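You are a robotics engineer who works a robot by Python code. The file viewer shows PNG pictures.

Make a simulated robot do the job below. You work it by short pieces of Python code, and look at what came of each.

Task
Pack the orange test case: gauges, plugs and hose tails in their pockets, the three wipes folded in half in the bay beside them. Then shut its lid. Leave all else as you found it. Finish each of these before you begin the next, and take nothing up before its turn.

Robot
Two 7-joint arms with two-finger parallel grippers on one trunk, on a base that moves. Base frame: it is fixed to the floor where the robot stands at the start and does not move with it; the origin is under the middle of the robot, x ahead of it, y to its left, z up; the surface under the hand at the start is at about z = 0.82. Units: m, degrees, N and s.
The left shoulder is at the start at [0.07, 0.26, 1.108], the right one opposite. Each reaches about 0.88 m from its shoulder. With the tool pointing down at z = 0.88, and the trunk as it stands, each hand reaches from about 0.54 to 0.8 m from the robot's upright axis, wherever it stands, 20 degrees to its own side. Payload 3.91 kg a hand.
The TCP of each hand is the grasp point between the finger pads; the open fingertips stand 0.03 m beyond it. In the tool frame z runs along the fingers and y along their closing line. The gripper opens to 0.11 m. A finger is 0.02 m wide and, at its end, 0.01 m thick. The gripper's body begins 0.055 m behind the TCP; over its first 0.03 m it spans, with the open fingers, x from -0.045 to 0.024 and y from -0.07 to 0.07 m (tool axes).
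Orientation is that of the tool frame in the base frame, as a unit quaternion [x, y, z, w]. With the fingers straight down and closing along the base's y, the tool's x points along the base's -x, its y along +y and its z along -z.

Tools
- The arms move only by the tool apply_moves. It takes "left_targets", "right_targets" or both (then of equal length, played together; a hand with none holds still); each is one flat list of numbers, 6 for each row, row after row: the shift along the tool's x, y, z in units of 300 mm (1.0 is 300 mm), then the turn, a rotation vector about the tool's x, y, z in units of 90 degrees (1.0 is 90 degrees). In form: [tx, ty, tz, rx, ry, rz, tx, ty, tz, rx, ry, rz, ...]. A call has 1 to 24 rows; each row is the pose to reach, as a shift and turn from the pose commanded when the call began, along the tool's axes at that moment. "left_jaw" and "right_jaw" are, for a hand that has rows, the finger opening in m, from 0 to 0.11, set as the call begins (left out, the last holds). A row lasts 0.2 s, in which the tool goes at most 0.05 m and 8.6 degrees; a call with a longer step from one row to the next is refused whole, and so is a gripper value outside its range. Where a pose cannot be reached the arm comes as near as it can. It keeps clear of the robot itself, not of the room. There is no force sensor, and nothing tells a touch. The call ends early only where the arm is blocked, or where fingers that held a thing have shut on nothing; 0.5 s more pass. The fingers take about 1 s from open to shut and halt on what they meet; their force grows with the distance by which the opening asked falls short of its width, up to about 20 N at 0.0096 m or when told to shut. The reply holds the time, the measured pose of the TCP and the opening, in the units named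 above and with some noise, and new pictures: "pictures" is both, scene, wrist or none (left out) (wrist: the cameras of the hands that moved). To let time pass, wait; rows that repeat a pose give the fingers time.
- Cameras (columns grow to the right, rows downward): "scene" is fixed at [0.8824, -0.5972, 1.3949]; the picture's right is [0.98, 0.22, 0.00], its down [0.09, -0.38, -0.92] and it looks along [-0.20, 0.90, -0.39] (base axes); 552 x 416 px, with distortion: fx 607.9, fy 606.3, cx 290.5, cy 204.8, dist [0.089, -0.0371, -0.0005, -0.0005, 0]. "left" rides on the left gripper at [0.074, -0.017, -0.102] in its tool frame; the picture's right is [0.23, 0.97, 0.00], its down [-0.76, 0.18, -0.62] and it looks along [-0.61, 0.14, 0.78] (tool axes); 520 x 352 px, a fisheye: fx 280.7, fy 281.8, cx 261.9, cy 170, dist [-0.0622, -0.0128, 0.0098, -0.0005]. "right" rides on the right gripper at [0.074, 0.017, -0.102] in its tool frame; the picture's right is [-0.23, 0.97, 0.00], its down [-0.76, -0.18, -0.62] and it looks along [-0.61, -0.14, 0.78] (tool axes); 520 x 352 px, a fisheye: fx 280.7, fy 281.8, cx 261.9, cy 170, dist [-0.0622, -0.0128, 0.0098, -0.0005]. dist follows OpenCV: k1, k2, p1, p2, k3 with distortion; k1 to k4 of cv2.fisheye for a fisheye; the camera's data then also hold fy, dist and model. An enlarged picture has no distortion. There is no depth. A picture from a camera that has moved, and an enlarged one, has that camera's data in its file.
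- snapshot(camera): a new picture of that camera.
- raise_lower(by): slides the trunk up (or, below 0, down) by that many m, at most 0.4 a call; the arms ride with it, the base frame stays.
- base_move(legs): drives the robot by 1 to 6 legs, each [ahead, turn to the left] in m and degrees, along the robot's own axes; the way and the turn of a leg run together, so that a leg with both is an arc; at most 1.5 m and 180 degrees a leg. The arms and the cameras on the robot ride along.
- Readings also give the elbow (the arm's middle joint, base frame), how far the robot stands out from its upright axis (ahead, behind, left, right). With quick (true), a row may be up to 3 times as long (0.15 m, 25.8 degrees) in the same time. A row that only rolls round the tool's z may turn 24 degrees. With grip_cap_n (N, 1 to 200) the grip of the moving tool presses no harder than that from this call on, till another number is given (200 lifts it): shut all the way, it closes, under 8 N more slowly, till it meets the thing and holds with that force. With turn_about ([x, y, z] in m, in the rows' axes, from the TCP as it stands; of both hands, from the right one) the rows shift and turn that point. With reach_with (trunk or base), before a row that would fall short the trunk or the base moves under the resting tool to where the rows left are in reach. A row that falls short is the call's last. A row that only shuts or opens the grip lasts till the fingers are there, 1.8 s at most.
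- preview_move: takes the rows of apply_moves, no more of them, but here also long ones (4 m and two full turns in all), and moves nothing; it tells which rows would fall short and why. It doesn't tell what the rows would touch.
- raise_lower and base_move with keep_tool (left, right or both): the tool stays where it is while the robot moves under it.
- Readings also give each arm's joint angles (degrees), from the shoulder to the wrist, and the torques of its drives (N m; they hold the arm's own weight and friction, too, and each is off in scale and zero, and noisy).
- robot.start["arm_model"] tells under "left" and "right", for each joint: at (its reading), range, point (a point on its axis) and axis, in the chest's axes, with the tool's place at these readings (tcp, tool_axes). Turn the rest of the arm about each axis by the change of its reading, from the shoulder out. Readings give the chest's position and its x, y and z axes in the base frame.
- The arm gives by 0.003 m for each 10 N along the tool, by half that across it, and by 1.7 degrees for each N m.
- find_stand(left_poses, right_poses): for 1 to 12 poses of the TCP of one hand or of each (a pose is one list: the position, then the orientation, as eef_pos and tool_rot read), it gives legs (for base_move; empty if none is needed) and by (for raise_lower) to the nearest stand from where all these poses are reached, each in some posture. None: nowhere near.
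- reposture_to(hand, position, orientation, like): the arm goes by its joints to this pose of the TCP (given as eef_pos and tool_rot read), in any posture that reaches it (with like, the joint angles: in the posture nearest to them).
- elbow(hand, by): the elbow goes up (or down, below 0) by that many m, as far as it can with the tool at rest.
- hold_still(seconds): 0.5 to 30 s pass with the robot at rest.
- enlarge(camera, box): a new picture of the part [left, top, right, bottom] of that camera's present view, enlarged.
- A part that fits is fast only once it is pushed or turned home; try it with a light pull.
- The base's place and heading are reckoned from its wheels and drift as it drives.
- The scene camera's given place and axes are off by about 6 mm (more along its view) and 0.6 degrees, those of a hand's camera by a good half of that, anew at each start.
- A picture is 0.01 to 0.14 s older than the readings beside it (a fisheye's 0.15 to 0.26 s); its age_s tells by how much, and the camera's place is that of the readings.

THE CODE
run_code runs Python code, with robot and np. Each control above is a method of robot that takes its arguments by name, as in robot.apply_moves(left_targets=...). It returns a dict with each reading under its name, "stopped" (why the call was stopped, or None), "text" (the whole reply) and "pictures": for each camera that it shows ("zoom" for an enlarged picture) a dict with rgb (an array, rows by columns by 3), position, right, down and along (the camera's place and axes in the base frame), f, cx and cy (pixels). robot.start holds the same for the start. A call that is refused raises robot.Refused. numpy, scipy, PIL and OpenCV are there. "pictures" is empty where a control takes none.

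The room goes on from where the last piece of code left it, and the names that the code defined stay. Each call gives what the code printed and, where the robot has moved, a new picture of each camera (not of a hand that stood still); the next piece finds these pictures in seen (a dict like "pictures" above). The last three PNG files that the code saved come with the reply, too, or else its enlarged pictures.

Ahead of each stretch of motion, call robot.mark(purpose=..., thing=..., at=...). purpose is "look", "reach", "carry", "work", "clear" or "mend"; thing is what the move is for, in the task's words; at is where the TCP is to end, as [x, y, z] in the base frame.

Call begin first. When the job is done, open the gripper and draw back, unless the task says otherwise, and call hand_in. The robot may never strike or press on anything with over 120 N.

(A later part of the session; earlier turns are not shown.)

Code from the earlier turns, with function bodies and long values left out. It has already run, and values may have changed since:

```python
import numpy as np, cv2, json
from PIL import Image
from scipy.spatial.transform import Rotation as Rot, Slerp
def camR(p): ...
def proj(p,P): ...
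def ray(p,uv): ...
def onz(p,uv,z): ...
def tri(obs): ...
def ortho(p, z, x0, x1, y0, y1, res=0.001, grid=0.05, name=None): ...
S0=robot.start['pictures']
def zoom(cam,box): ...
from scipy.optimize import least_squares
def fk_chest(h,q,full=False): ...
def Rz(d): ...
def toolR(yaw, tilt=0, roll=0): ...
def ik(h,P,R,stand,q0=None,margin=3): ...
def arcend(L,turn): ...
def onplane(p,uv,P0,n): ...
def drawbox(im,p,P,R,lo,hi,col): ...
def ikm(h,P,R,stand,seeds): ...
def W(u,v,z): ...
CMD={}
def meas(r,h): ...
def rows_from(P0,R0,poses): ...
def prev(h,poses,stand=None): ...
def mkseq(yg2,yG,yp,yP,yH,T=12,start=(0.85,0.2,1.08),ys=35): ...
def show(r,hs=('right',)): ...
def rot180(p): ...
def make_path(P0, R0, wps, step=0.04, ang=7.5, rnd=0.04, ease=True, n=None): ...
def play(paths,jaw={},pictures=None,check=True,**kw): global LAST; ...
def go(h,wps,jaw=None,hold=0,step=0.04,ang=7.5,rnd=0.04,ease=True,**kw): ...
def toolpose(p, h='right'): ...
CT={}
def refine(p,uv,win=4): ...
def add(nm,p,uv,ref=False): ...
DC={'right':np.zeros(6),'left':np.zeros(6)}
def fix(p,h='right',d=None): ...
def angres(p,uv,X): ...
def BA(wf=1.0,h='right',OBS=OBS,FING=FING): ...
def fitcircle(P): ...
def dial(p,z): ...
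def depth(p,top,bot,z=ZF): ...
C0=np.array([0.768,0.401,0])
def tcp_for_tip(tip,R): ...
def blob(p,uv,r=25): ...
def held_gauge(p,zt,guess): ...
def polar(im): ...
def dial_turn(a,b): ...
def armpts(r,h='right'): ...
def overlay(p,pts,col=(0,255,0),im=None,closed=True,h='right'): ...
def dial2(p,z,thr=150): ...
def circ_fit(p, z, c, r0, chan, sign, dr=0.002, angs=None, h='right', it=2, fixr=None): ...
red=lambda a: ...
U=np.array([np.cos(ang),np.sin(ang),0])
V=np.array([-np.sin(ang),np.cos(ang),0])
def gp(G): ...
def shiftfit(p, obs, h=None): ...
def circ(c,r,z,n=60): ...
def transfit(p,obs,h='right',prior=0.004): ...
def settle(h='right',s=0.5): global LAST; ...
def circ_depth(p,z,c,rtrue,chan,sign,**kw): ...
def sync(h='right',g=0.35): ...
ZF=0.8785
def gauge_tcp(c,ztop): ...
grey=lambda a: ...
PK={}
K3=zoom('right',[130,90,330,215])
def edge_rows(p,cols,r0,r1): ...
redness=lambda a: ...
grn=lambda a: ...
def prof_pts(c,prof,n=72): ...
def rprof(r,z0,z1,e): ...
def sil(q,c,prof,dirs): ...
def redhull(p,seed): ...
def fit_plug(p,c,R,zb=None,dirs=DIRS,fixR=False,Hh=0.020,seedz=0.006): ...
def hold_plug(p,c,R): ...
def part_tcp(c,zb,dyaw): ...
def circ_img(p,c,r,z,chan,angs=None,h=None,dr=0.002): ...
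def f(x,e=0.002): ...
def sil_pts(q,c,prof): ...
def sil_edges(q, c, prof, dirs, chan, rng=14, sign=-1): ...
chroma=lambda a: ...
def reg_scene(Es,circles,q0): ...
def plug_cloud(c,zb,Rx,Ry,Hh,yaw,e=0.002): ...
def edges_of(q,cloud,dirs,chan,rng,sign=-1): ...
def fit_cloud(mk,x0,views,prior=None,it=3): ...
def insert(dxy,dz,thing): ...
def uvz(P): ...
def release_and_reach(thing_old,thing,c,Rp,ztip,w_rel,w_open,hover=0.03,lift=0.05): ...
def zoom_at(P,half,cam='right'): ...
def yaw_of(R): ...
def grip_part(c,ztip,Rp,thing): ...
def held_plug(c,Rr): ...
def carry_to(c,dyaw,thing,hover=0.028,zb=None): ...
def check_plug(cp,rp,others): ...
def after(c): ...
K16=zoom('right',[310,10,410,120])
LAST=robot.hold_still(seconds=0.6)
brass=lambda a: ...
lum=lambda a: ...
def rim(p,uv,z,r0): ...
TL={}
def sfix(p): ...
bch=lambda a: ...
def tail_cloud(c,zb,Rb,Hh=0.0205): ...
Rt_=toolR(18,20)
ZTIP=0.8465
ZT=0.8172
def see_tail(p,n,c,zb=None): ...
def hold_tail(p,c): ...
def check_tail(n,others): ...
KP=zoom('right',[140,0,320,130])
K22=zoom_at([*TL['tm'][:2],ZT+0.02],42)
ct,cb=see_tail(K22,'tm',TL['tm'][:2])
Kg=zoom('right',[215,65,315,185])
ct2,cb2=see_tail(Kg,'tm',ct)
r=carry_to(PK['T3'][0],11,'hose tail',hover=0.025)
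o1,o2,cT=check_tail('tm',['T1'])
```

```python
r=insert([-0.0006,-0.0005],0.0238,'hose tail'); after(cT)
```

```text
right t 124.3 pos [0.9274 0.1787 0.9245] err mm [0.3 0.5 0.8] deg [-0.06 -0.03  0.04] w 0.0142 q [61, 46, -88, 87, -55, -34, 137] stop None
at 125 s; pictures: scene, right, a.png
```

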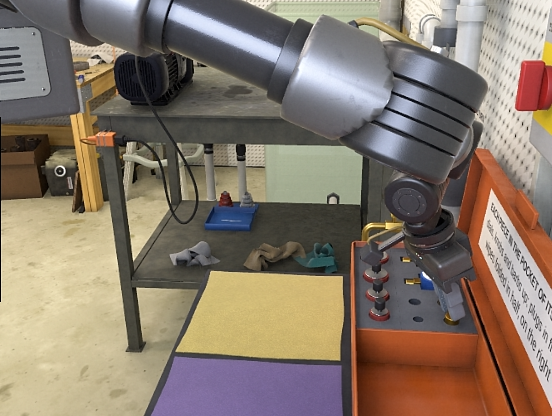

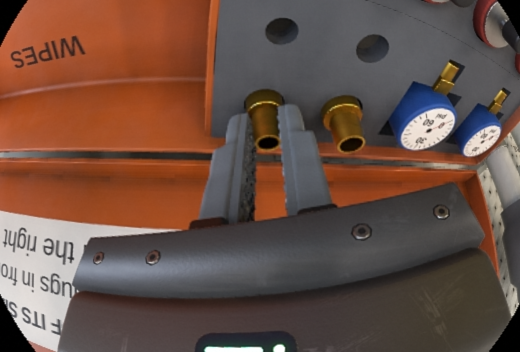

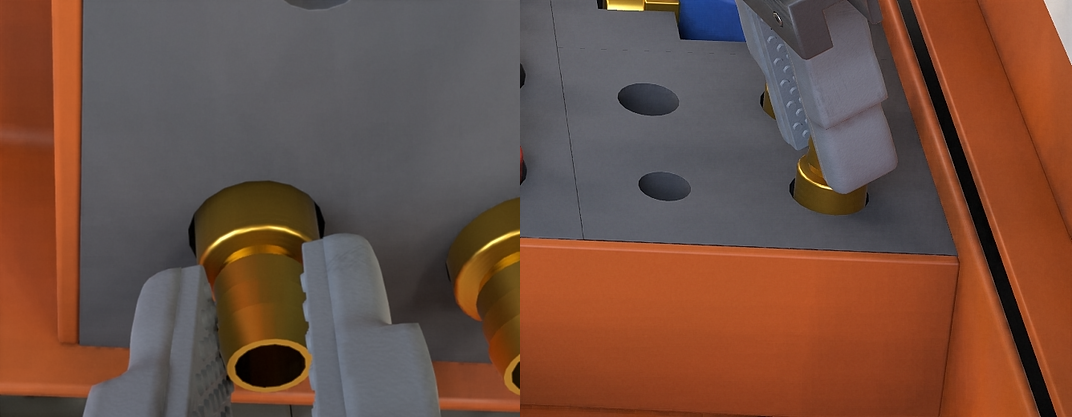

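```python
Rt_=toolR(18,16)
r=release_and_reach('hose tail','hose tail',TL['ts'],Rt_,ZTIP,0.025,0.025,hover=0.028)
K23=zoom_at([*TL['ts'][:2],ZT+0.02],40)
ct,cb=see_tail(K23,'ts',TL['ts'][:2])
assert np.linalg.norm(ct-cb)<0.001
r=grip_part((ct+cb)/2,ZTIP-0.0005,Rt_,'hose tail')
Kg=zoom('right',[215,65,315,185]); ct2,cb2=see_tail(Kg,'ts',ct); Image.fromarray(np.hstack([K23['rgb'],Kg['rgb']])).save('b.png')
assert 0.007<r['right_width']<0.014 and np.linalg.norm(ct2-cb2)<0.001
HP=hold_tail(Kg,cb2)
r=carry_to(PK['T2'][0],14,'hose tail',hover=0.025)
o1,o2,cT=check_tail('ts',['T1'])
```

```text
right t 125.4 pos [0.9266 0.1784 0.9244] err mm [-0.2 -0.1 -0.3] deg [-0.04 -0.01  0.05] w 0.0252 q [61, 46, -88, 87, -55, -34, 137] stop None
right t 129.5 pos [ 0.8629 -0.3522  0.9022] err mm [ 0.3 -0.3 -1.1] deg [ 0.13 -0.04  0.14] w 0.0252 q [39, 95, -124, 94, 10, -6, 113] stop None
ts top [ 0.8705 -0.3494] 0.00402 1.0 base [ 0.8707 -0.3493] 0.25
right t 131.0 pos [ 0.8631 -0.3526  0.8751] err mm [ 0.4 -0.7  0.3] deg [ 0.13 -0.04  0.14] w 0.0252 q [36, 90, -126, 89, 14, -6, 116] stop None
right t 131.8 pos [ 0.8633 -0.3526  0.8749] err mm [ 0.6 -0.7  0.1] deg [ 0.13 -0.04  0.14] w 0.0116 q [36, 90, -126, 89, 14, -6, 116] stop None
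ts top [ 0.8706 -0.3503] 0.00402 1.0 base [ 0.8706 -0.3499] 0.2
right t 136.1 pos [0.8763 0.221  0.9483] err mm [0.6 0.3 0.7] deg [-0.06  0.2  -0.09] w 0.0114 q [63, 39, -84, 90, -69, -34, 146] stop None
pocket [0.8826 0.2249] 1.0 moved [ 0.1 -0.3]
by the pick   [ 0.3  0.7 11.7]
ts top [0.8831 0.2252] 0.004 1.0 base [0.8829 0.2254] 0.22
hand camera   top [0.4 0.3] base [0.3 0.5]
both cameras  [ 1.3  1.  10.1] 0.21 [-0.2 -1.1  0.2  1.1]
[[ 0.0306 -0.4549  1.2569]
 [ 0.0638 -0.2297  1.2022]]
at 137 s; pictures: scene, right, b.png, a.png
```

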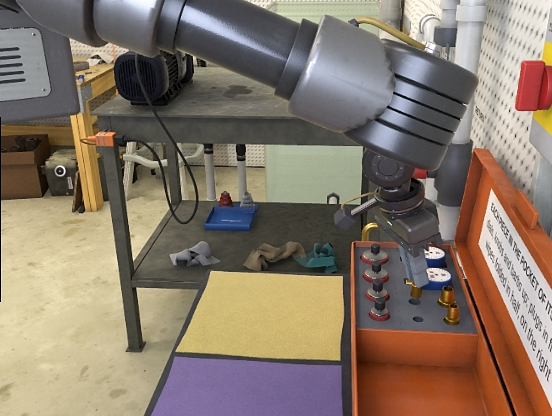

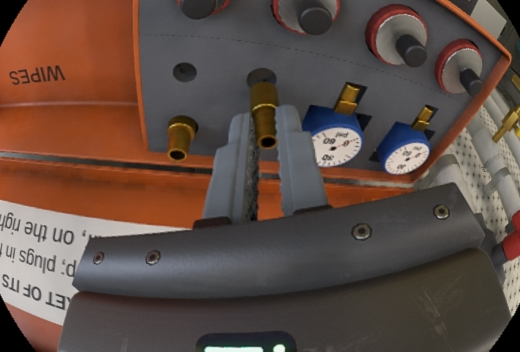

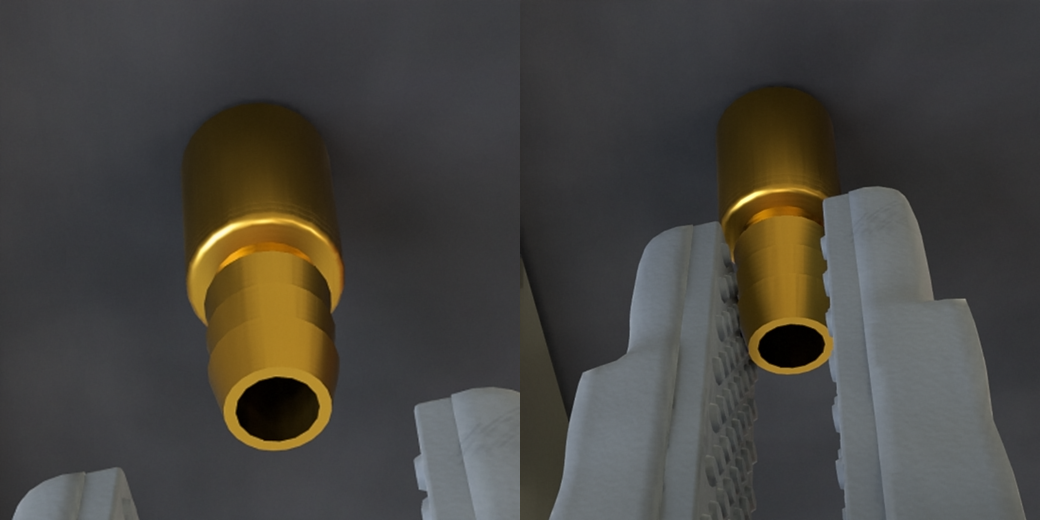

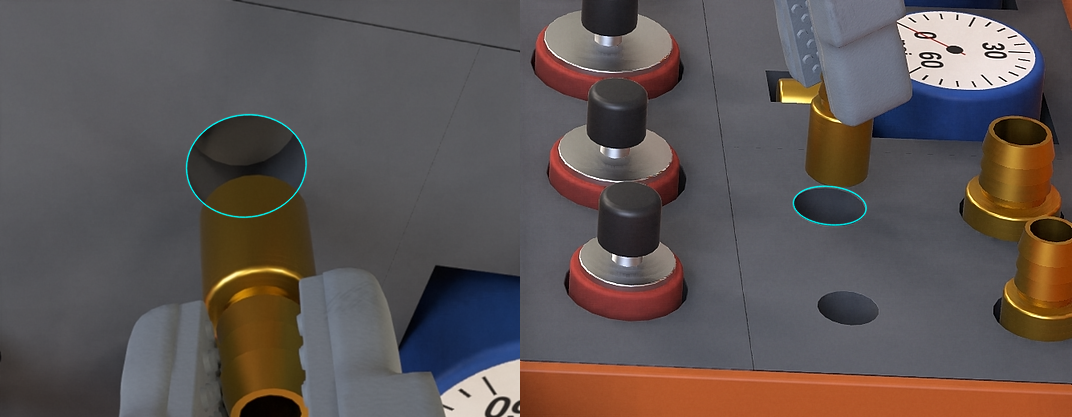

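```python
r=insert([-0.0009,-0.0008],0.0236,'hose tail'); after(cT)
```

```text
right t 138.0 pos [0.8752 0.2197 0.9237] err mm [-0.2 -0.7 -0.6] deg [-0.04  0.13 -0.06] w 0.0114 q [60, 38, -84, 87, -65, -35, 142] stop None
at 138 s; pictures: scene, right, a.png
```

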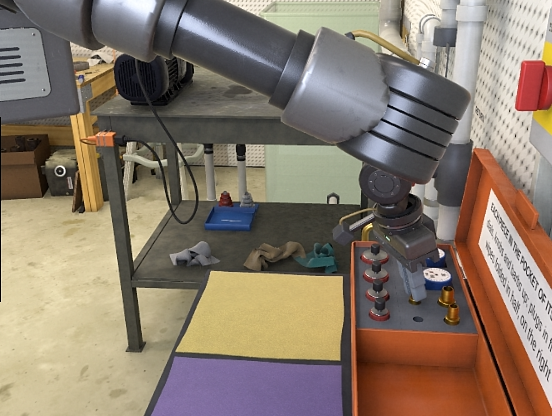

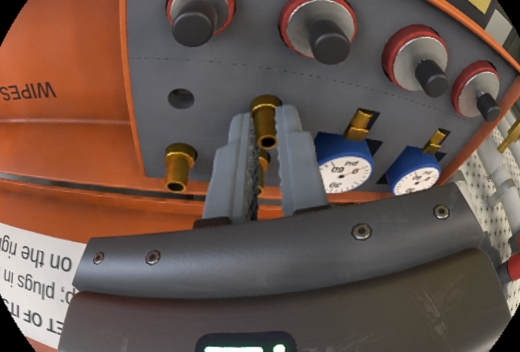

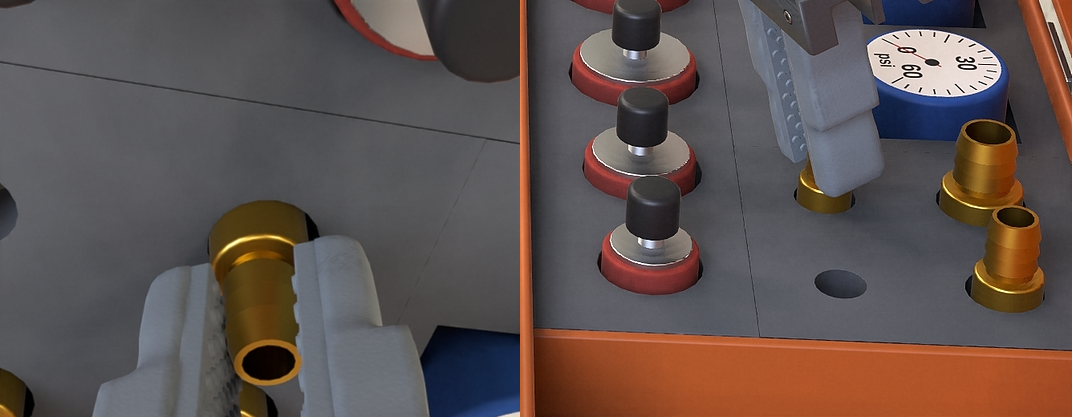

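```python
r=release_and_reach('hose tail','hose tail',TL['tt'],Rt_,ZTIP,0.022,0.022,hover=0.028)
K24=zoom_at([*TL['tt'][:2],ZT+0.02],38)
ct,cb=see_tail(K24,'tt',TL['tt'][:2])
assert np.linalg.norm(ct-cb)<0.001
r=grip_part((ct+cb)/2,ZTIP-0.0005,Rt_,'hose tail')
Kg=zoom('right',[220,70,310,175]); ct2,cb2=see_tail(Kg,'tt',ct); Image.fromarray(np.hstack([K24['rgb'],Kg['rgb']])).save('b.png')
assert 0.005<r['right_width']<0.012 and np.linalg.norm(ct2-cb2)<0.0012
HP=hold_tail(Kg,cb2)
r=carry_to(PK['T1'][0],14,'hose tail',hover=0.025)
o1,o2,cT=check_tail('tt',[])
```

```text
right t 139.0 pos [0.8754 0.22   0.9239] err mm [ 0.6  0.2 -0.1] deg [-0.02  0.08 -0.04] w 0.0215 q [60, 38, -84, 87, -65, -35, 142] stop None
right t 142.7 pos [ 0.8886 -0.2594  0.9028] err mm [ 0.2 -0.2 -0.5] deg [0.19 0.08 0.38] w 0.0215 q [30, 92, -99, 100, -6, -15, 116] stop None
tt top [ 0.8962 -0.2569] 0.00282 1.0 base [ 0.8964 -0.2568] 0.17
right t 144.3 pos [ 0.8884 -0.2589  0.8751] err mm [-0.   0.5  0.3] deg [ 0.16  0.08 -0.19] w 0.0215 q [28, 88, -100, 96, -4, -15, 117] stop None
right t 145.1 pos [ 0.8886 -0.2589  0.8749] err mm [0.2 0.5 0.1] deg [ 0.16  0.08 -0.19] w 0.009 q [28, 88, -100, 96, -4, -15, 117] stop None
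tt top [ 0.8963 -0.2565] 0.00282 1.0 base [ 0.8965 -0.2563] 0.23
right t 148.9 pos [0.8817 0.1727 0.9471] err mm [ 0.2 -0.  -0.5] deg [ 0.01 -0.14  0.02] w 0.009 q [59, 46, -80, 96, -68, -36, 144] stop None
pocket [0.8887 0.1774] 1.0 moved [0.  0.2]
by the pick   [ 0.2 -0.4 11.2]
tt top [0.8886 0.1766] 0.00281 1.0 base [0.889  0.1769] 0.26
hand camera   top [-0.1 -0.8] base [ 0.2 -0.5]
both cameras  [ 1.  -0.2 10.2] 0.25 [-0. -0.]
[[ 0.0261 -0.505   1.2544]
 [ 0.0632 -0.2802  1.2006]]
at 149 s; pictures: scene, right, b.png, a.png
```

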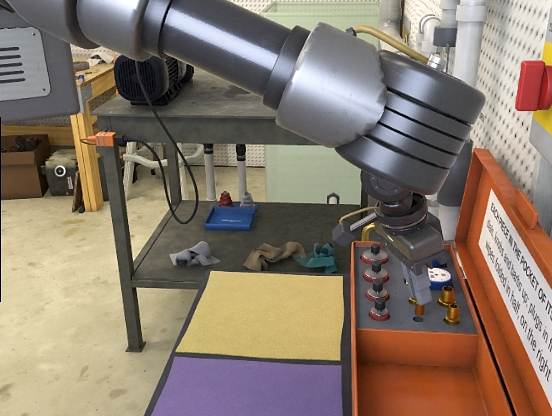

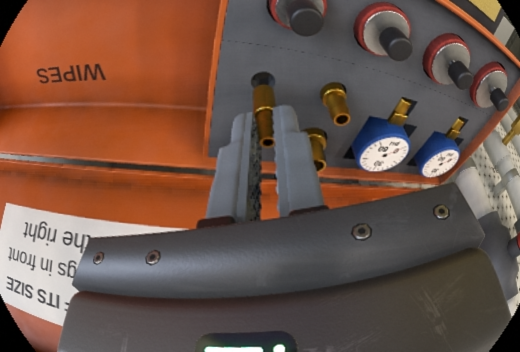

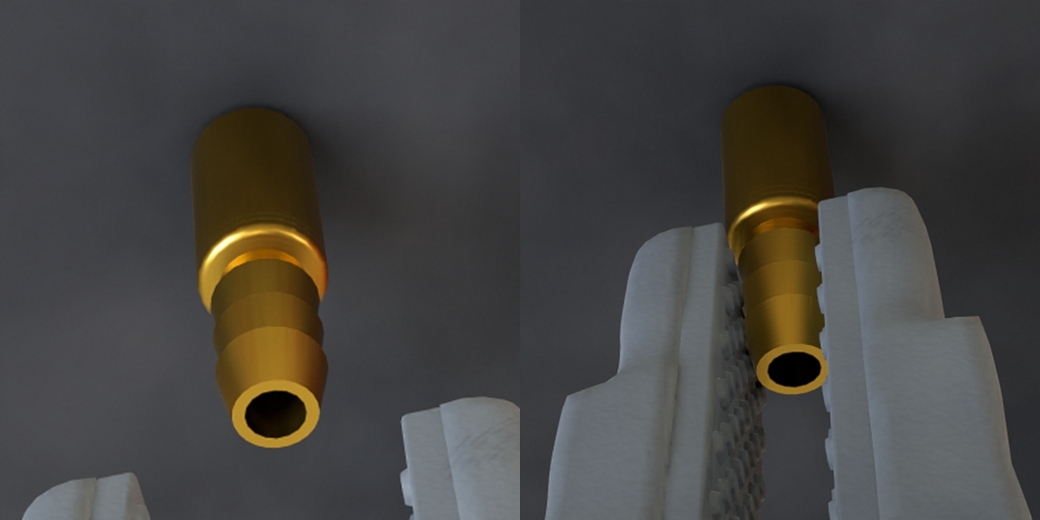

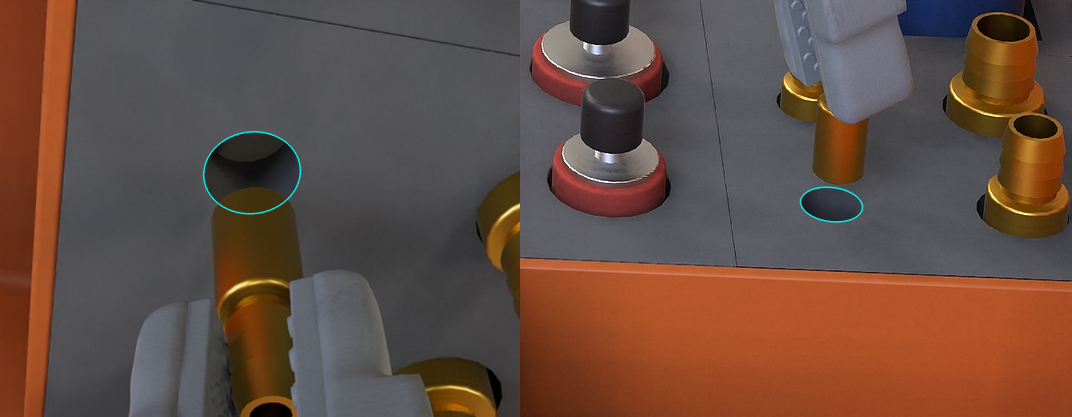

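```python
r=insert([-0.0006,0.0005],0.0237,'hose tail'); after(cT)
```

```text
right t 150.8 pos [0.8808 0.1729 0.9236] err mm [-0.2 -0.   0. ] deg [-0.02 -0.08  0.04] w 0.009 q [56, 45, -81, 93, -64, -37, 140] stop None
at 151 s; pictures: scene, right, a.png
```

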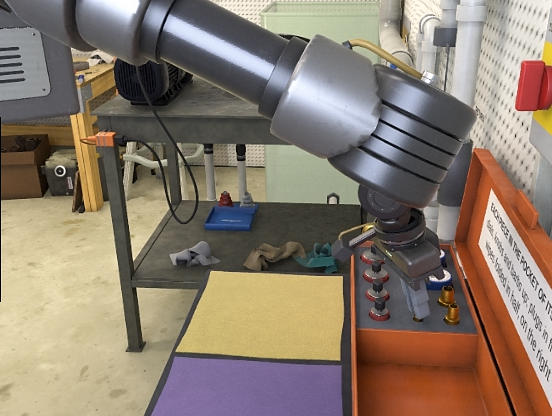

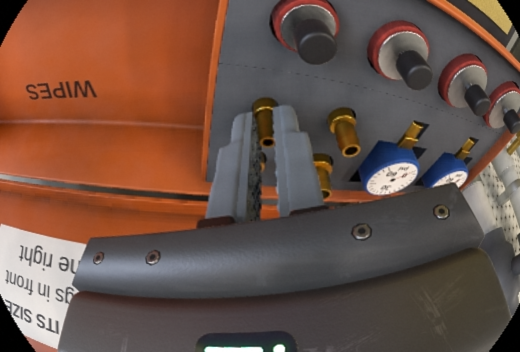

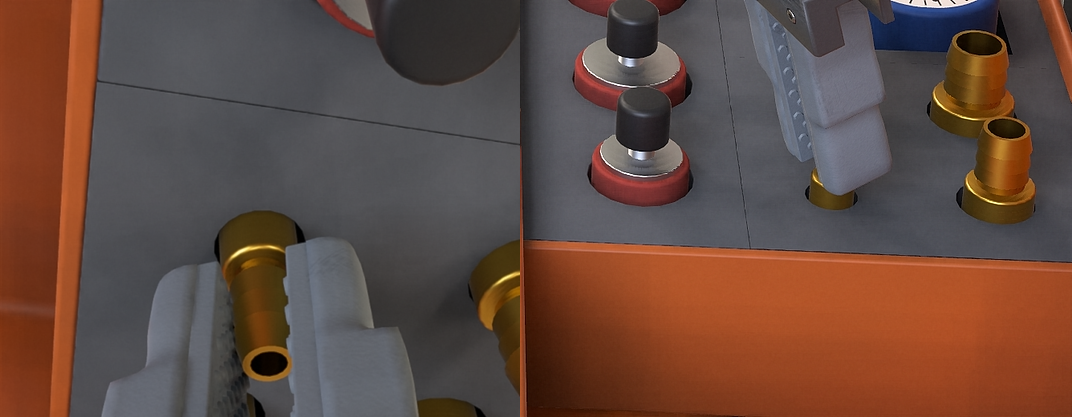

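```python
A0=7.25
def wipeR(h,th=0,lean=0):
    R=toolR(A0+(90 if h=='right' else -90),lean)
    return Rot.from_rotvec(-V*np.radians(th)).as_matrix()@R
print(wipeR('right',30)[:,2],wipeR('left',30)[:,2],wipeR('left')[:,0])
def wp(h,u,vc,z,th=0,half=0.09,lean=0):
    R=wipeR(h,th,lean); return tcp_for_tip(W(u,vc+(half if h=='left' else -half),z),R),R
VB=-0.4155
def wseq(h,vc):
    return [wp(h,-0.145,vc,0.90),wp(h,-0.145,vc,0.817),wp(h,-0.145,vc,1.0,5),wp(h,0.0,VB,1.02,20),wp(h,0.145,VB,0.98,30),wp(h,0.145,VB,0.93,30),wp(h,0.09,VB,0.89,25),wp(h,0.04,VB,0.83,15),wp(h,0.03,VB,0.95,10)]
BASE=np.array([0.2726,0.0432,44.7])
def prev2(seqs,stand,dz=0):
    # poses for a stand (x,y,heading), turned into the present stand
    Rr=Rz(BASE[2]-stand[2]); args={}
    for h,ps in seqs.items():
        ps=[(Rr@(np.array(P)-[stand[0],stand[1],dz])+[BASE[0],BASE[1],0],Rr@R) for P,R in ps]; args[h+'_targets']=rows_from(*CMD[h],ps)
    return robot.preview_move(**args)['text']
CMD['left']=meas(LAST,'left')
for hd in (10,0,-10):
    for nm,vc in (('yellow',-0.135),('purple',-0.40),('white',-0.662)):
        print(hd,nm,prev2({h:wseq(h,vc) for h in('left','right')},(0.2726,0.0432,hd))[:330])
```

```text
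[ 0.49600247  0.06309948 -0.8660254 ] [ 0.49600247  0.06309948 -0.8660254 ] [-0.12619897  0.99200495  0.        ]
10 yellow every row is in reach
10 purple every row is in reach
10 white left hand would fall short: row 1, 2, 3, 4 (row 1: joint 2, 5 at its end (1 is at the shoulder); short by 0.198 m and 23.0 degrees; another posture of the arm reaches the last pose; with reach_with the robot looks for a place from which the rows are in reach)
0 yellow every row is in reach
0 purple every row is in reach
0 white left hand would fall short: row 1, 2, 3, 4 (row 1: joint 2, 5 at its end (1 is at the shoulder); short by 0.121 m and 14.0 degrees; another posture of the arm reaches the last pose; with reach_with the robot looks for a place from which the rows are in reach)
-10 yellow right hand would fall short: row 1, 2, 3 (row 1: joint 2 at its end (1 is at the shoulder); short by 0.036 m and 8.0 degrees; another posture of the arm reaches the last pose; with reach_with the robot looks for a place from which the rows are in reach)
-10 purple every row is in reach
-10 white left hand would fall short: row 1, 2, 3 (row 1: the arm would meet the robot's body; short by 0.035 m and 4.0 degrees; another posture of the arm reaches the last pose; with reach_with the robot looks for a place from which the rows are in reach)
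at 151 s; pictures: scene
```

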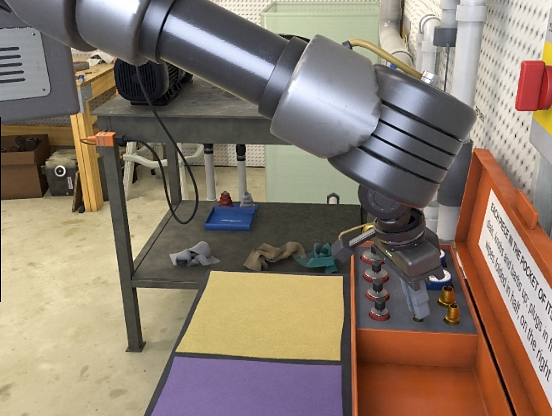

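```python
for hd in (-15,-20,-25):
    print(hd,prev2({h:wseq(h,-0.662) for h in('left','right')},(0.2726,0.0432,hd))[:250])
for hd in (3,-4):
  for nm,vc in (('yellow',-0.135),('purple',-0.40)): print(hd,nm,prev2({h:wseq(h,vc) for h in('left','right')},(0.2726,0.0432,hd))[:200])
def ortho_uv(q,z,u0,u1,v0,v1,res=0.001,grid=0.05):
    us=np.arange(u1,u0,-res); vs=np.arange(v1,v0,-res); Ug,Vg=np.meshgrid(us,vs,indexing='ij')
    P=C0+Ug.reshape(-1,1)*U+Vg.reshape(-1,1)*V+[0,0,z]; uv=proj(q,P).astype(np.float32)
    im=cv2.remap(np.ascontiguousarray(q['rgb']),uv[:,0].reshape(Ug.shape),uv[:,1].reshape(Ug.shape),cv2.INTER_CUBIC)
    if grid:
        ov=im.copy(); gu=np.arange(np.ceil(u0/grid)*grid,u1,grid); gv=np.arange(np.ceil(v0/grid)*grid,v1,grid)
        for g in gu: r_=int(round((u1-g)/res)); cv2.line(ov,(0,r_),(im.shape[1],r_),(0,255,255),1)
        for g in gv: c_=int(round((v1-g)/res)); cv2.line(ov,(c_,0),(c_,im.shape[0]),(0,255,255),1)
        im=cv2.addWeighted(im,0.7,ov,0.3,0)
        for g in gu: cv2.putText(im,'%.2f'%g,(2,int(round((u1-g)/res))-2),cv2.FONT_HERSHEY_SIMPLEX,0.35,(0,255,0),1)
        for g in gv: cv2.putText(im,'%.2f'%g,(int(round((v1-g)/res))+2,10),cv2.FONT_HERSHEY_SIMPLEX,0.35,(0,255,0),1)
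    return im
a_=ortho_uv(sfix(S0['scene']),0.819,-0.33,0.05,-0.83,0.05); b_=ortho_uv(fix(S0['right']),0.819,-0.33,0.05,-0.83,0.05)
Image.fromarray(np.vstack([a_,b_])).save('a.png')
```

```text
-15 left hand would fall short: row 2, 3 (row 2: the arm would meet the robot's body; short by 0.064 m and 0.0 degrees; another posture of the arm reaches the last pose; with reach_with the robot looks for a place from which the rows are in reach)
-20 right hand would fall short: row 6 (row 6: joint 2 at its end (1 is at the shoulder); short by 0.047 m and 0.0 degrees; another posture of the arm reaches the last pose; with reach_with the robot looks for a place from which the rows are in reach)
-25 right hand would fall short: row 5, 6, 7, 8, 9 (row 5: the arm would meet the robot's body; short by 0.034 m and 2.0 degrees; the last pose is in reach with the trunk moved by -0.05 m; with reach_with the robot looks for a place from which the rows a
3 yellow every row is in reach
3 purple every row is in reach
-4 yellow right hand would fall short: row 2, 3 (row 2: the arm would meet the robot's body; short by 0.083 m and 0.0 degrees; another posture of the arm reaches the last pose; with reach_with the robot looks f
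-4 purple every row is in reach
at 151 s; pictures: scene, a.png
```

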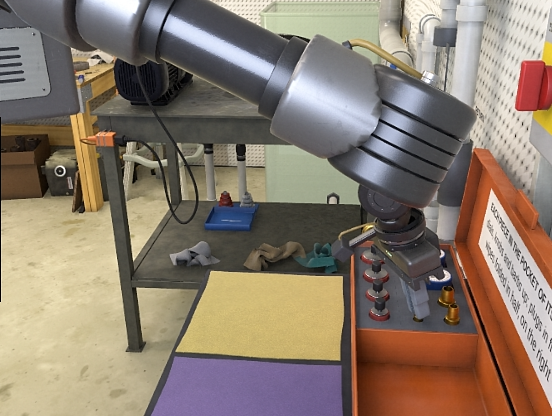

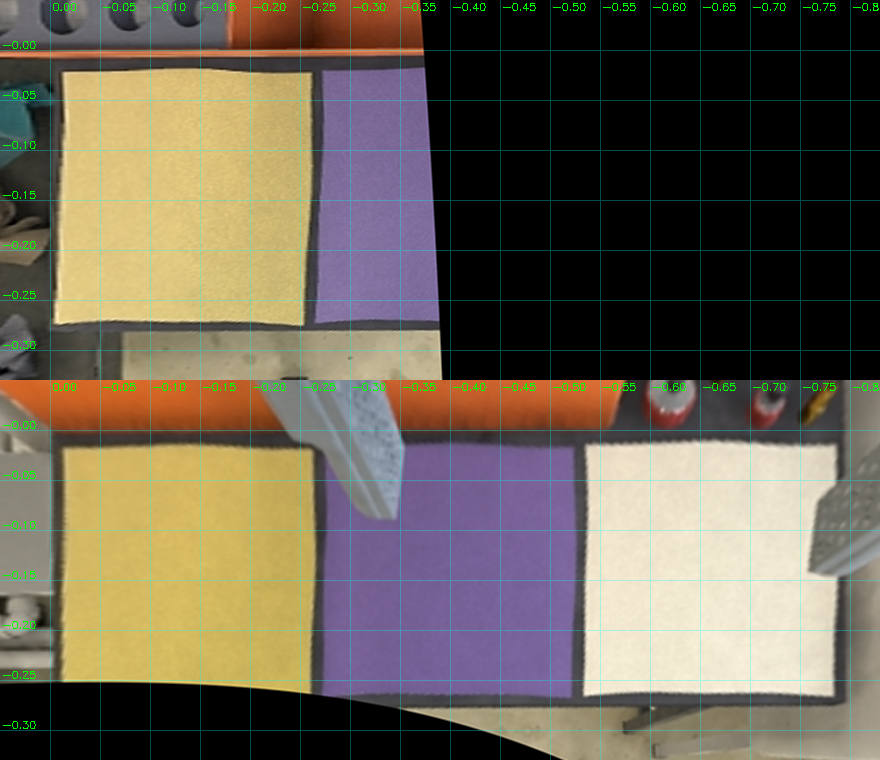

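```python
P0,R0=CMD['right']
robot.mark(purpose='clear',thing='hose tail',at=(P0+[0,0,0.05]).tolist())
play({'right':[(P0,R0)]},{'right':0.02})
Ph,Rh=wp('right',-0.146,-0.135,0.96)
robot.mark(purpose='reach',thing='wipes',at=Ph.tolist())
r=go('right',[(P0+[0,0,0.06],R0),(Ph,Rh)],rnd=0.035)
r=robot.base_move(legs=[[0,-39.7]],keep_tool='right'); show(r,('left','right')); LAST=r
LAST=robot.hold_still(seconds=0.6)
for h in ('left','right'): CMD[h]=meas(LAST,h)
BASE=np.array(LAST['robot x, y, heading'])
```

```text
right t 151.8 pos [0.8812 0.1731 0.9232] err mm [ 0.4  0.2 -0.2] deg [-0.03 -0.03  0.04] w 0.02 q [56, 45, -81, 93, -64, -37, 140] stop None
right t 154.7 pos [0.6518 0.1591 0.9908] err mm [ 0.2 -0.3  0.8] deg [-0.01  0.16  0.04] w 0.02 q [82, 25, -116, 127, -70, -23, 137] stop None
t 161.2 stopped None base [0.2721, 0.0434, 5.8] chest [0.2727, 0.0431, 1.3953]
left [0.8074, 0.3814, 1.4207] [-0.05, 0.999, -0.001, -0.004] w 0.11 q [140.3, 17.8, -136.9, 76.1, -79.2, 52.0, 132.9] elbow [0.558, 0.428, 1.663]
right [0.651, 0.1628, 0.9915] [0.754, -0.657, 0.001, 0.002] w 0.02 q [83.1, -15.4, -111.6, 87.5, -70.2, -5.6, 100.8] elbow [0.707, -0.047, 1.341]
at 162 s; pictures: scene, right, left
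```

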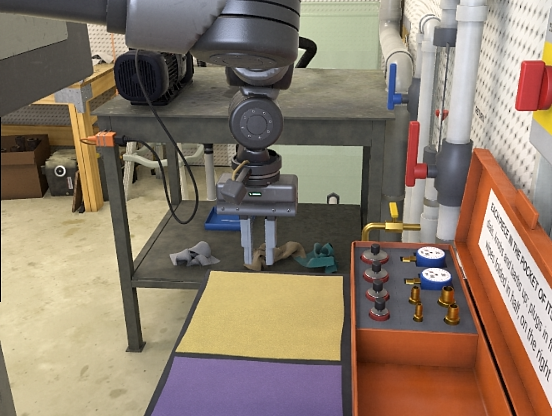

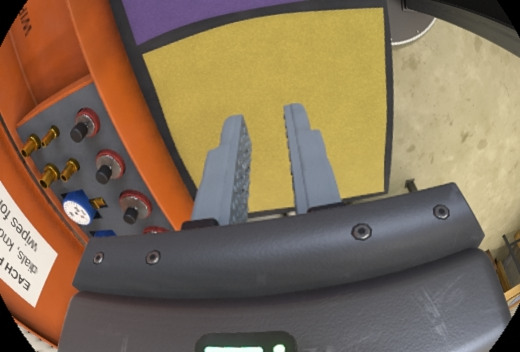

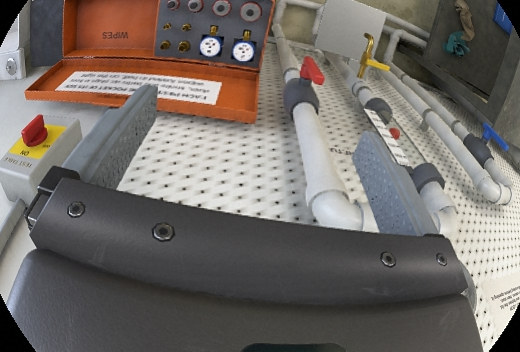

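```python
M1=zoom('right',[10,70,160,240]); M2=zoom('right',[125,0,400,225])
N1=zoom('left',[150,0,270,75]); N2=zoom('left',[110,75,170,135]); N3=zoom('left',[335,120,395,180]); N4=zoom('left',[0,100,90,190])
Image.fromarray(np.hstack([M1['rgb'],M2['rgb']])).save('a.png'); Image.fromarray(np.hstack([N1['rgb'],N4['rgb']])).save('b.png'); Image.fromarray(np.hstack([N2['rgb'],N3['rgb']])).save('c.png')
P,R=meas(LAST,'left'); print(toolpose(N1,'left')[0]-P)
```

```text
[-0.00039821 -0.00116317  0.00054289]
at 162 s; pictures: a.png, b.png, c.png
```

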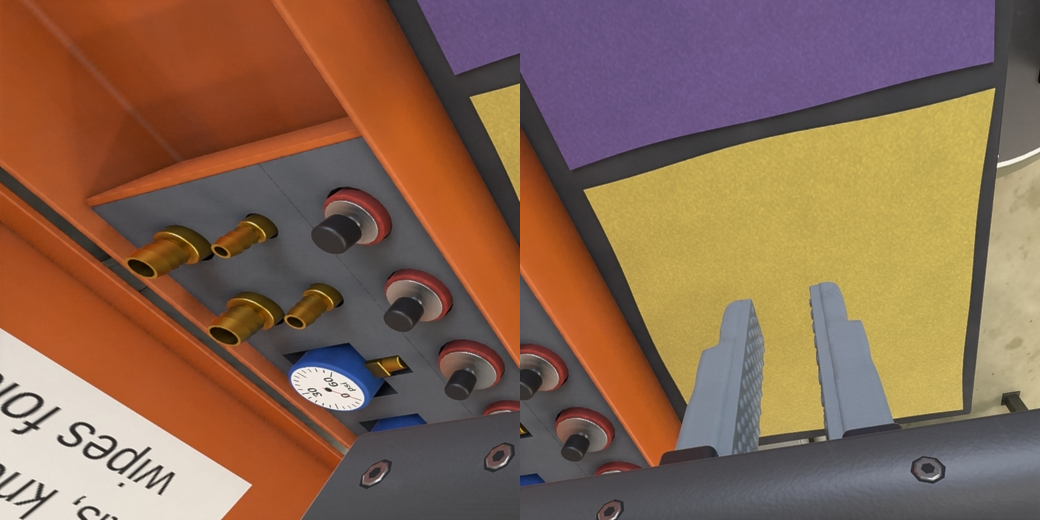

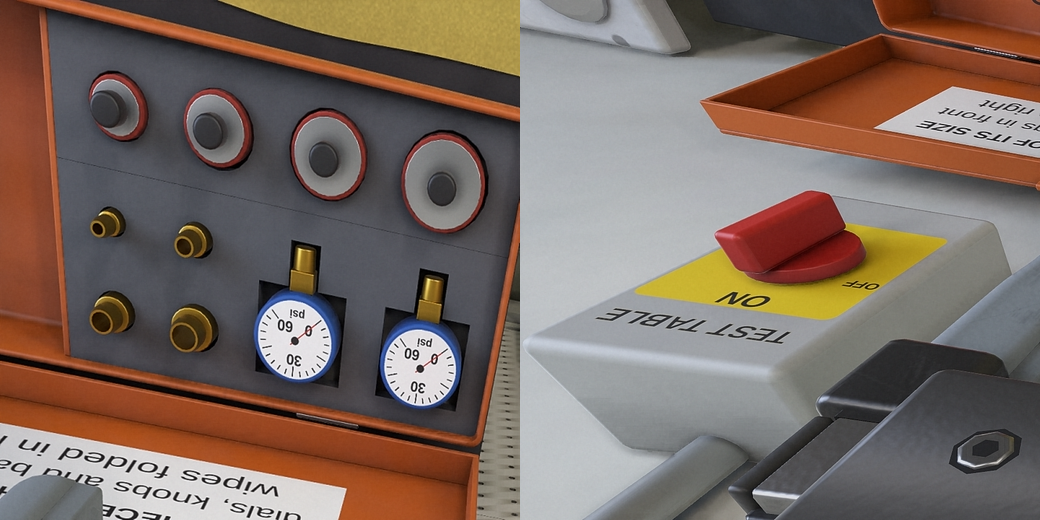

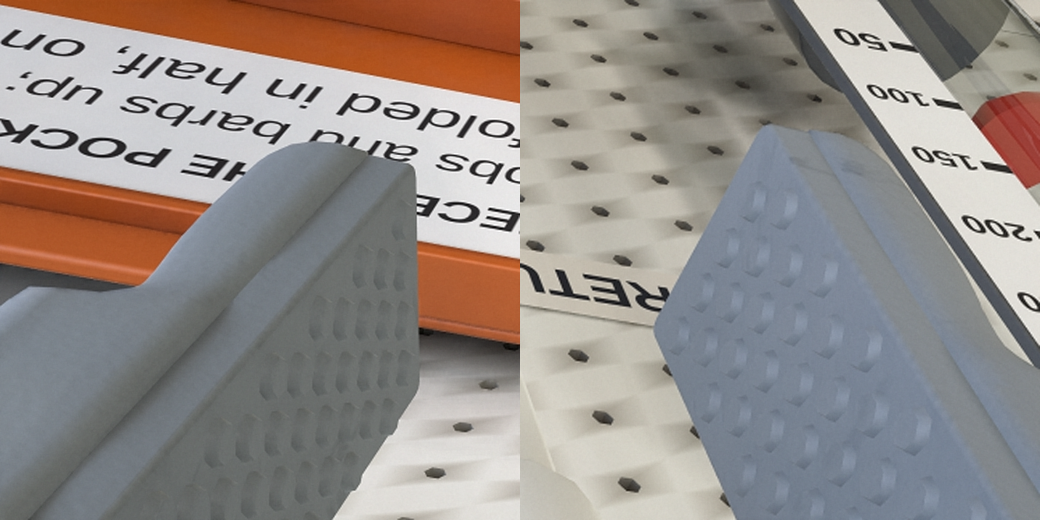

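```python
ZTT=0.9045
KN={'T1':np.r_[PK['T1'][0],ZTT],'T2':np.r_[PK['T2'][0],ZTT],'T3':np.r_[PK['T3'][0],ZTT],'T4':np.r_[PK['T4'][0]+[.0003,.0006],ZTT],'G2':np.array([0.9143,0.2923,0.8925]),'G1':np.array([0.9047,0.3684,0.8925])}
for n,uv in dict(T1=(220,251.5),T2=(295,322),T3=(143,269),T4=(224,336),G2=(328.5,390)).items(): print(n,((onz(fix(M1),[uv],KN[n][2])[0]-KN[n])*1000).round(1))
print('yellow corners',uvz(onz(fix(M2),[(64,189),(475,88),(442,410)],0.819)),'purple',uvz(onz(fix(M2),[(50,170),(474,62)],0.819)))
sq=sfix(S0['scene']); print('scene yellow',uvz(onz(sq,[(340,361),(176,351),(210,271),(343,276)],0.819)))
P,R=meas(LAST,'left'); t=R.T@(N1['position']-P); Rc=R.T@camR(N1).T; print(t,np.degrees(Rot.from_matrix(Rc@CT['left'][1].T).as_rotvec()))
CT['left']=(np.array([0.074,-0.017,-0.1013]),CT['left'][1])
FL=[(N2,(416,165),(0.01,-0.055,0.03)),(N2,(419,392),(-0.01,-0.055,0.03)),(N3,(246,121),(0.01,0.055,0.03)),(N3,(131,324),(-0.01,0.055,0.03))]
LP=dict(T1=(100,227.5),T2=(185.5,246.5),T3=(101,322),T4=(186,338),G2=(295,341),G1=(420,369))
```

```text
T1 [-1.7  4.5  0. ]
T2 [-2.7  3.3  0. ]
T3 [-2.5  4.6  0. ]
T4 [-2.9  3.8  0. ]
G2 [-2.4  5.1  0. ]
yellow corners [[-0.0245 -0.2601  0.819 ]
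 [-0.2746 -0.2582  0.819 ]
 [-0.2741 -0.0076  0.819 ]] purple [[-0.0217 -0.2719  0.819 ]
 [-0.2727 -0.2701  0.819 ]]
scene yellow [[-0.0221 -0.2633  0.819 ]
 [-0.2732 -0.2528  0.819 ]
 [-0.2739 -0.0069  0.819 ]
 [-0.0206 -0.0142  0.819 ]]
[ 0.07459971 -0.01818847 -0.10247108] [-0.03181135 -0.04439631 -0.0061672 ]
at 162 s; pictures: none, as the robot has not moved
```

```python
KUV={n:uvz(P)[0] for n,P in KN.items()}
def set_frame(c0,a0):
    global C0,A0,U,V
    C0=np.array([c0[0],c0[1],0.]); A0=a0; a=np.radians(a0); U=np.array([np.cos(a),np.sin(a),0]); V=np.array([-np.sin(a),np.cos(a),0])
ax_=np.array([0.2724,0.0433,0]); set_frame(Rz(0.39)@(C0-ax_)+ax_+[-0.0012,0,0],7.25+0.39)
def fitcam(h,FL,pts):
    def f(d):
        res=[d[:3]/0.004,d[3:]/0.006]
        for p,uv,X_ in pts: res.append(angres(fix(p,h,d),uv,X_)/0.003)
        for p,uv,t in FL:
            P,R=toolpose(p,h); res.append(angres(fix(p,h,d),uv,P+R@np.array(t))/0.003)
        return np.concatenate(res)
    s=least_squares(f,np.zeros(6),x_scale=1e-3); print((s.x[:3]*1000).round(2),np.degrees(s.x[3:]).round(2),s.cost.round(1)); return s.x
DC['left']=fitcam('left',FL,[(N1,uv,W(*KUV[n])) for n,uv in LP.items()])
print('yellow corners',uvz(onz(fix(M2),[(64,189),(475,88),(442,410)],0.819)))
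for nm,uvs,uvl in [('handle top',(432,128),(196,234)),('handle bottom',(421,230),(285,191))]:
    pass
print('handle',uvz(onplane(fix(N4,'left'),[(198,232),(295,191)],C0+V*-0.357,V)),'lid corner',uvz(onz(fix(N4,'left'),[(180,101),(202,133)],1.072)))
VY=-0.1345; UY=-0.1475
Pl,Rl=wp('left',UY,VY,0.93)
robot.mark(purpose='reach',thing='wipe',at=Pl.tolist())
pl=make_path(*CMD['left'],[(Pl,Rl)]); Pr,Rr=wp('right',UY,VY,0.93); pr=make_path(*CMD['right'],[(Pr,Rr)],n=len(pl))
r=play({'left':pl,'right':pr},{'left':0.05,'right':0.05})
LAST=robot.hold_still(seconds=0.5); sync('left'); sync('right')
```

```text
[-6.83  0.45  6.6 ] [-0.37 -0.17 -0.15] 5.4
yellow corners [[-0.0231 -0.2637  0.819 ]
 [-0.2732 -0.2601  0.819 ]
 [-0.271  -0.0095  0.819 ]]
handle [[ 0.1595 -0.357   1.2707]
 [ 0.1609 -0.357   1.2194]] lid corner [[ 0.1939 -0.5611  1.072 ]
 [ 0.2169 -0.5587  1.072 ]]
left t 165.2 pos [0.6242 0.3401 0.9598] err mm [ 0.1 -0.6 -0.2] deg [-0.  -0.  -0.1] w 0.0503 q [84, 37, -124, 120, -59, -22, 81] stop None
right t 165.2 pos [0.6483 0.1624 0.9601] err mm [0.3 0.2 0.1] deg [-0.33  0.14  0.23] w 0.0501 q [80, -16, -114, 84, -68, -8, 98] stop None
at 166 s; pictures: scene, right, left
```

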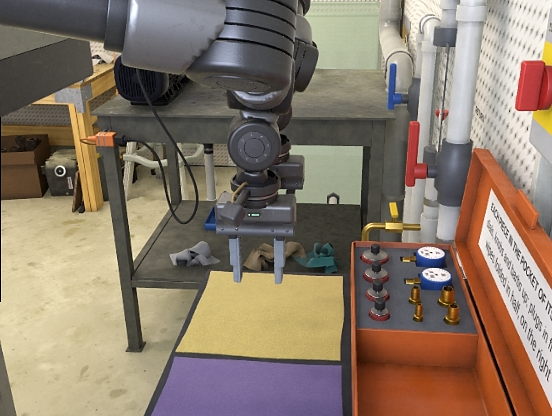

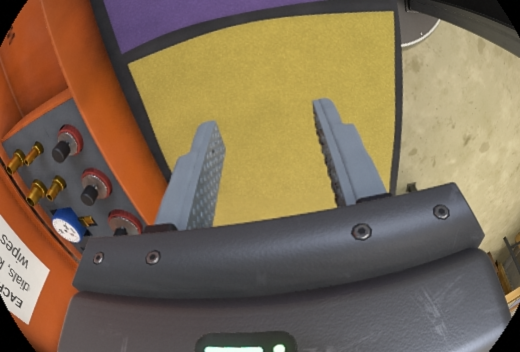

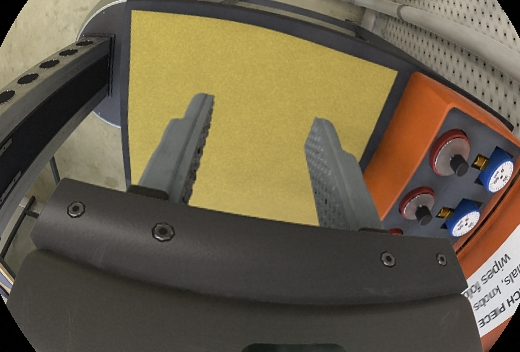

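```python
Q1=zoom('left',[105,0,185,50]); Q2=zoom('left',[360,35,440,115]); Q3=zoom('right',[95,25,175,105]); Q4=zoom('right',[355,0,435,50]); Q5=zoom('left',[390,110,520,250])
Image.fromarray(np.vstack([np.hstack([Q1['rgb'],Q2['rgb']]),np.hstack([Q3['rgb'],Q4['rgb']])])).save('a.png')
sl=robot.snapshot(camera='left')['pictures']['left']; sr=robot.snapshot(camera='right')['pictures']['right']
Image.fromarray(np.hstack([ortho_uv(fix(sl,'left'),0.819,-0.31,0.02,-0.3,0.03,res=0.0007),ortho_uv(fix(sr,'right'),0.819,-0.31,0.02,-0.3,0.03,res=0.0007)])).save('b.png')
print('left',uvz(onz(fix(sl,'left'),[(132,10),(398,71)],0.819)),'right',uvz(onz(fix(sr,'right'),[(128,64),(394,12)],0.819)))
print('G1 by left',uvz(onz(fix(sl,'left'),[(499.5,173)],0.8925)),KUV['G1'])
```

```text
left [[-0.2731 -0.014   0.819 ]
 [-0.0209 -0.0159  0.819 ]] right [[-0.0228 -0.2636  0.819 ]
 [-0.2737 -0.2599  0.819 ]]
G1 by left [[ 0.1261 -0.0499  0.8925]] [ 0.1315 -0.0496  0.8925]
at 166 s; pictures: a.png, b.png
```

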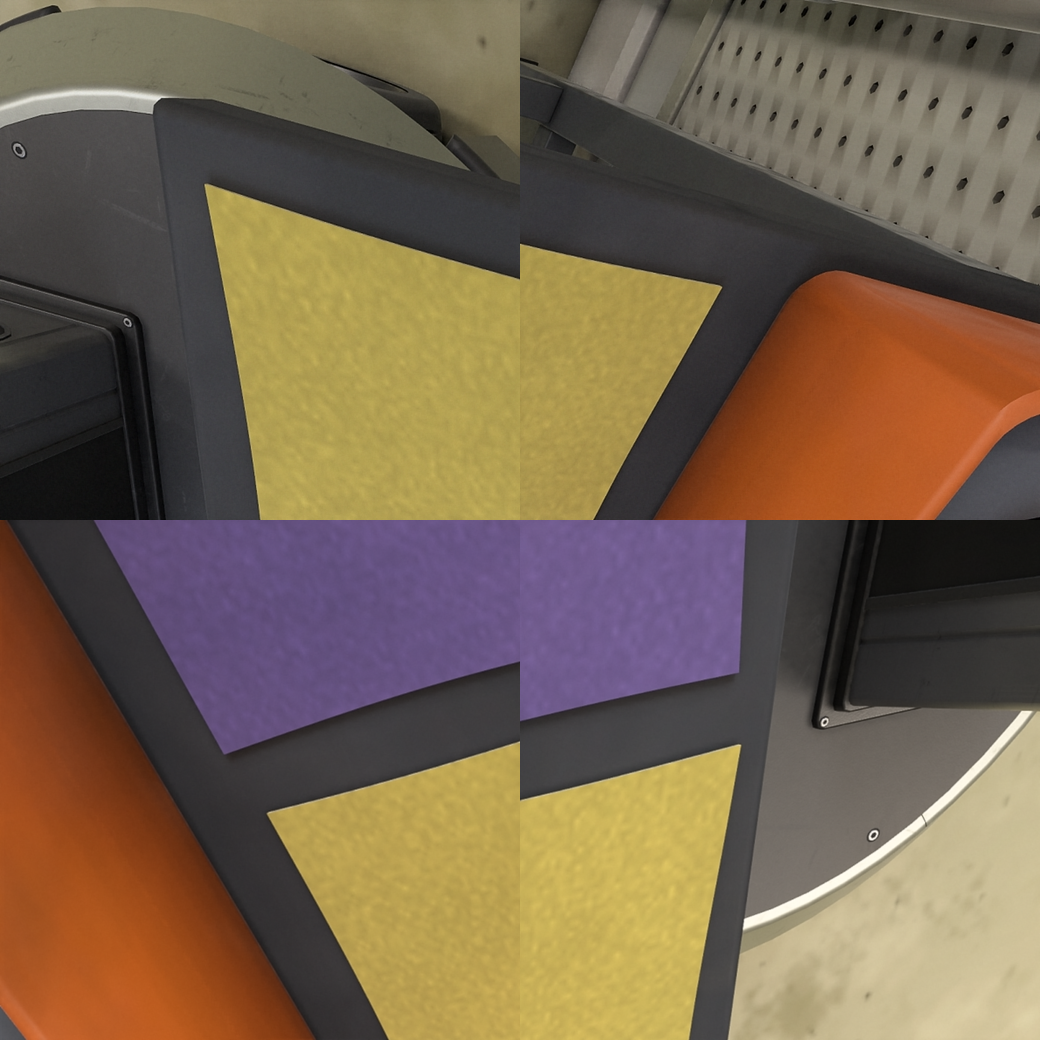

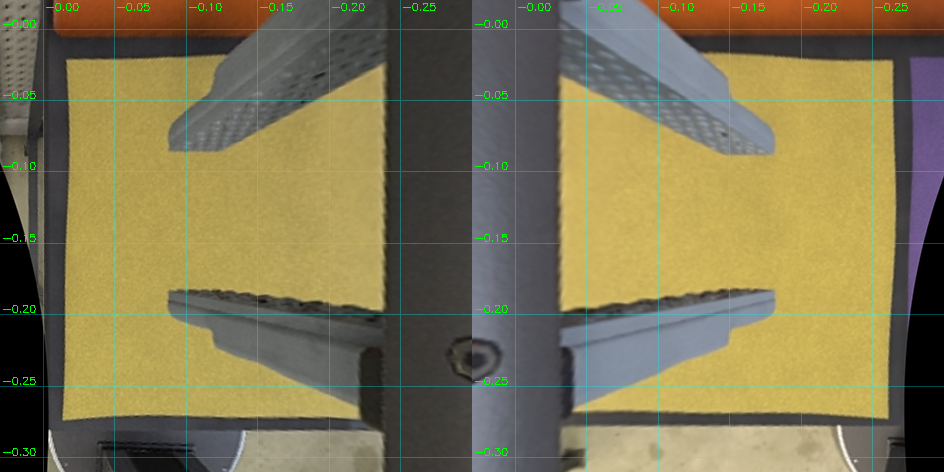

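```python
def go2(wps,jaw=None,step=0.04,ang=7.5,rnd=0.04,hold=0,**kw):
    ps={h:make_path(*CMD[h],wps[h],step,ang,rnd) for h in wps}; n=max(len(p) for p in ps.values())
    ps={h:make_path(*CMD[h],wps[h],step,ang,rnd,n=n) for h in wps}; ps={h:p+[p[-1]]*hold for h,p in ps.items()}; n+=hold
    i=0
    while i<n:
        k=n-i if n-i<=24 else (n-i+1)//2
        r=play({h:p[i:i+k] for h,p in ps.items()},{h:jaw for h in wps},**kw); i+=k
        if r['stopped']: break
    return r
HH=('left','right')
VY=-0.141; UY=-0.1475
print(LAST['left_joint torques'],LAST['right_joint torques'])
robot.mark(purpose='reach',thing='wipe',at=wp('left',UY,VY,0.8185)[0].tolist())
ps={}
for h in HH:
    ps[h]=make_path(*CMD[h],[wp(h,UY,VY,0.835)],step=0.035,n=3,ease=False)+[wp(h,UY,VY,z) for z in (0.824,0.820,0.8185)]
r=play(ps,{h:0.045 for h in HH})
LAST=robot.hold_still(seconds=0.5); print(LAST['left_eef_pos'],LAST['right_eef_pos'],LAST['left_joint torques'],LAST['right_joint torques'])
Z1=zoom('left',[190,60,340,200]); Z2=zoom('right',[190,60,340,200]); Image.fromarray(np.hstack([Z1['rgb'],Z2['rgb']])).save('a.png')
```

```text
[19.61, 2.05, 5.0, 2.89, -0.02, 0.36, 0.23] [24.88, -1.52, 7.14, 1.22, -0.05, 0.03, -0.15]
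left t 167.1 pos [0.6258 0.3361 0.851 ] err mm [0.9 1.9 2.5] deg [0.08 0.09 0.06] w 0.0452 q [70, 33, -125, 102, -48, -25, 67] stop None
right t 167.1 pos [0.6489 0.1555 0.8518] err mm [ 0.  -0.3  3.3] deg [ 0.25 -0.06 -0.26] w 0.045 q [64, -16, -117, 67, -62, -15, 83] stop None
[0.6258, 0.3361, 0.851] [0.6489, 0.1555, 0.8518] [15.3, 2.05, 2.78, 2.58, 0.37, 0.51, 0.24] [19.98, -3.97, 4.91, 2.35, 0.2, 0.21, -0.05]
at 168 s; pictures: scene, right, left, a.png
```

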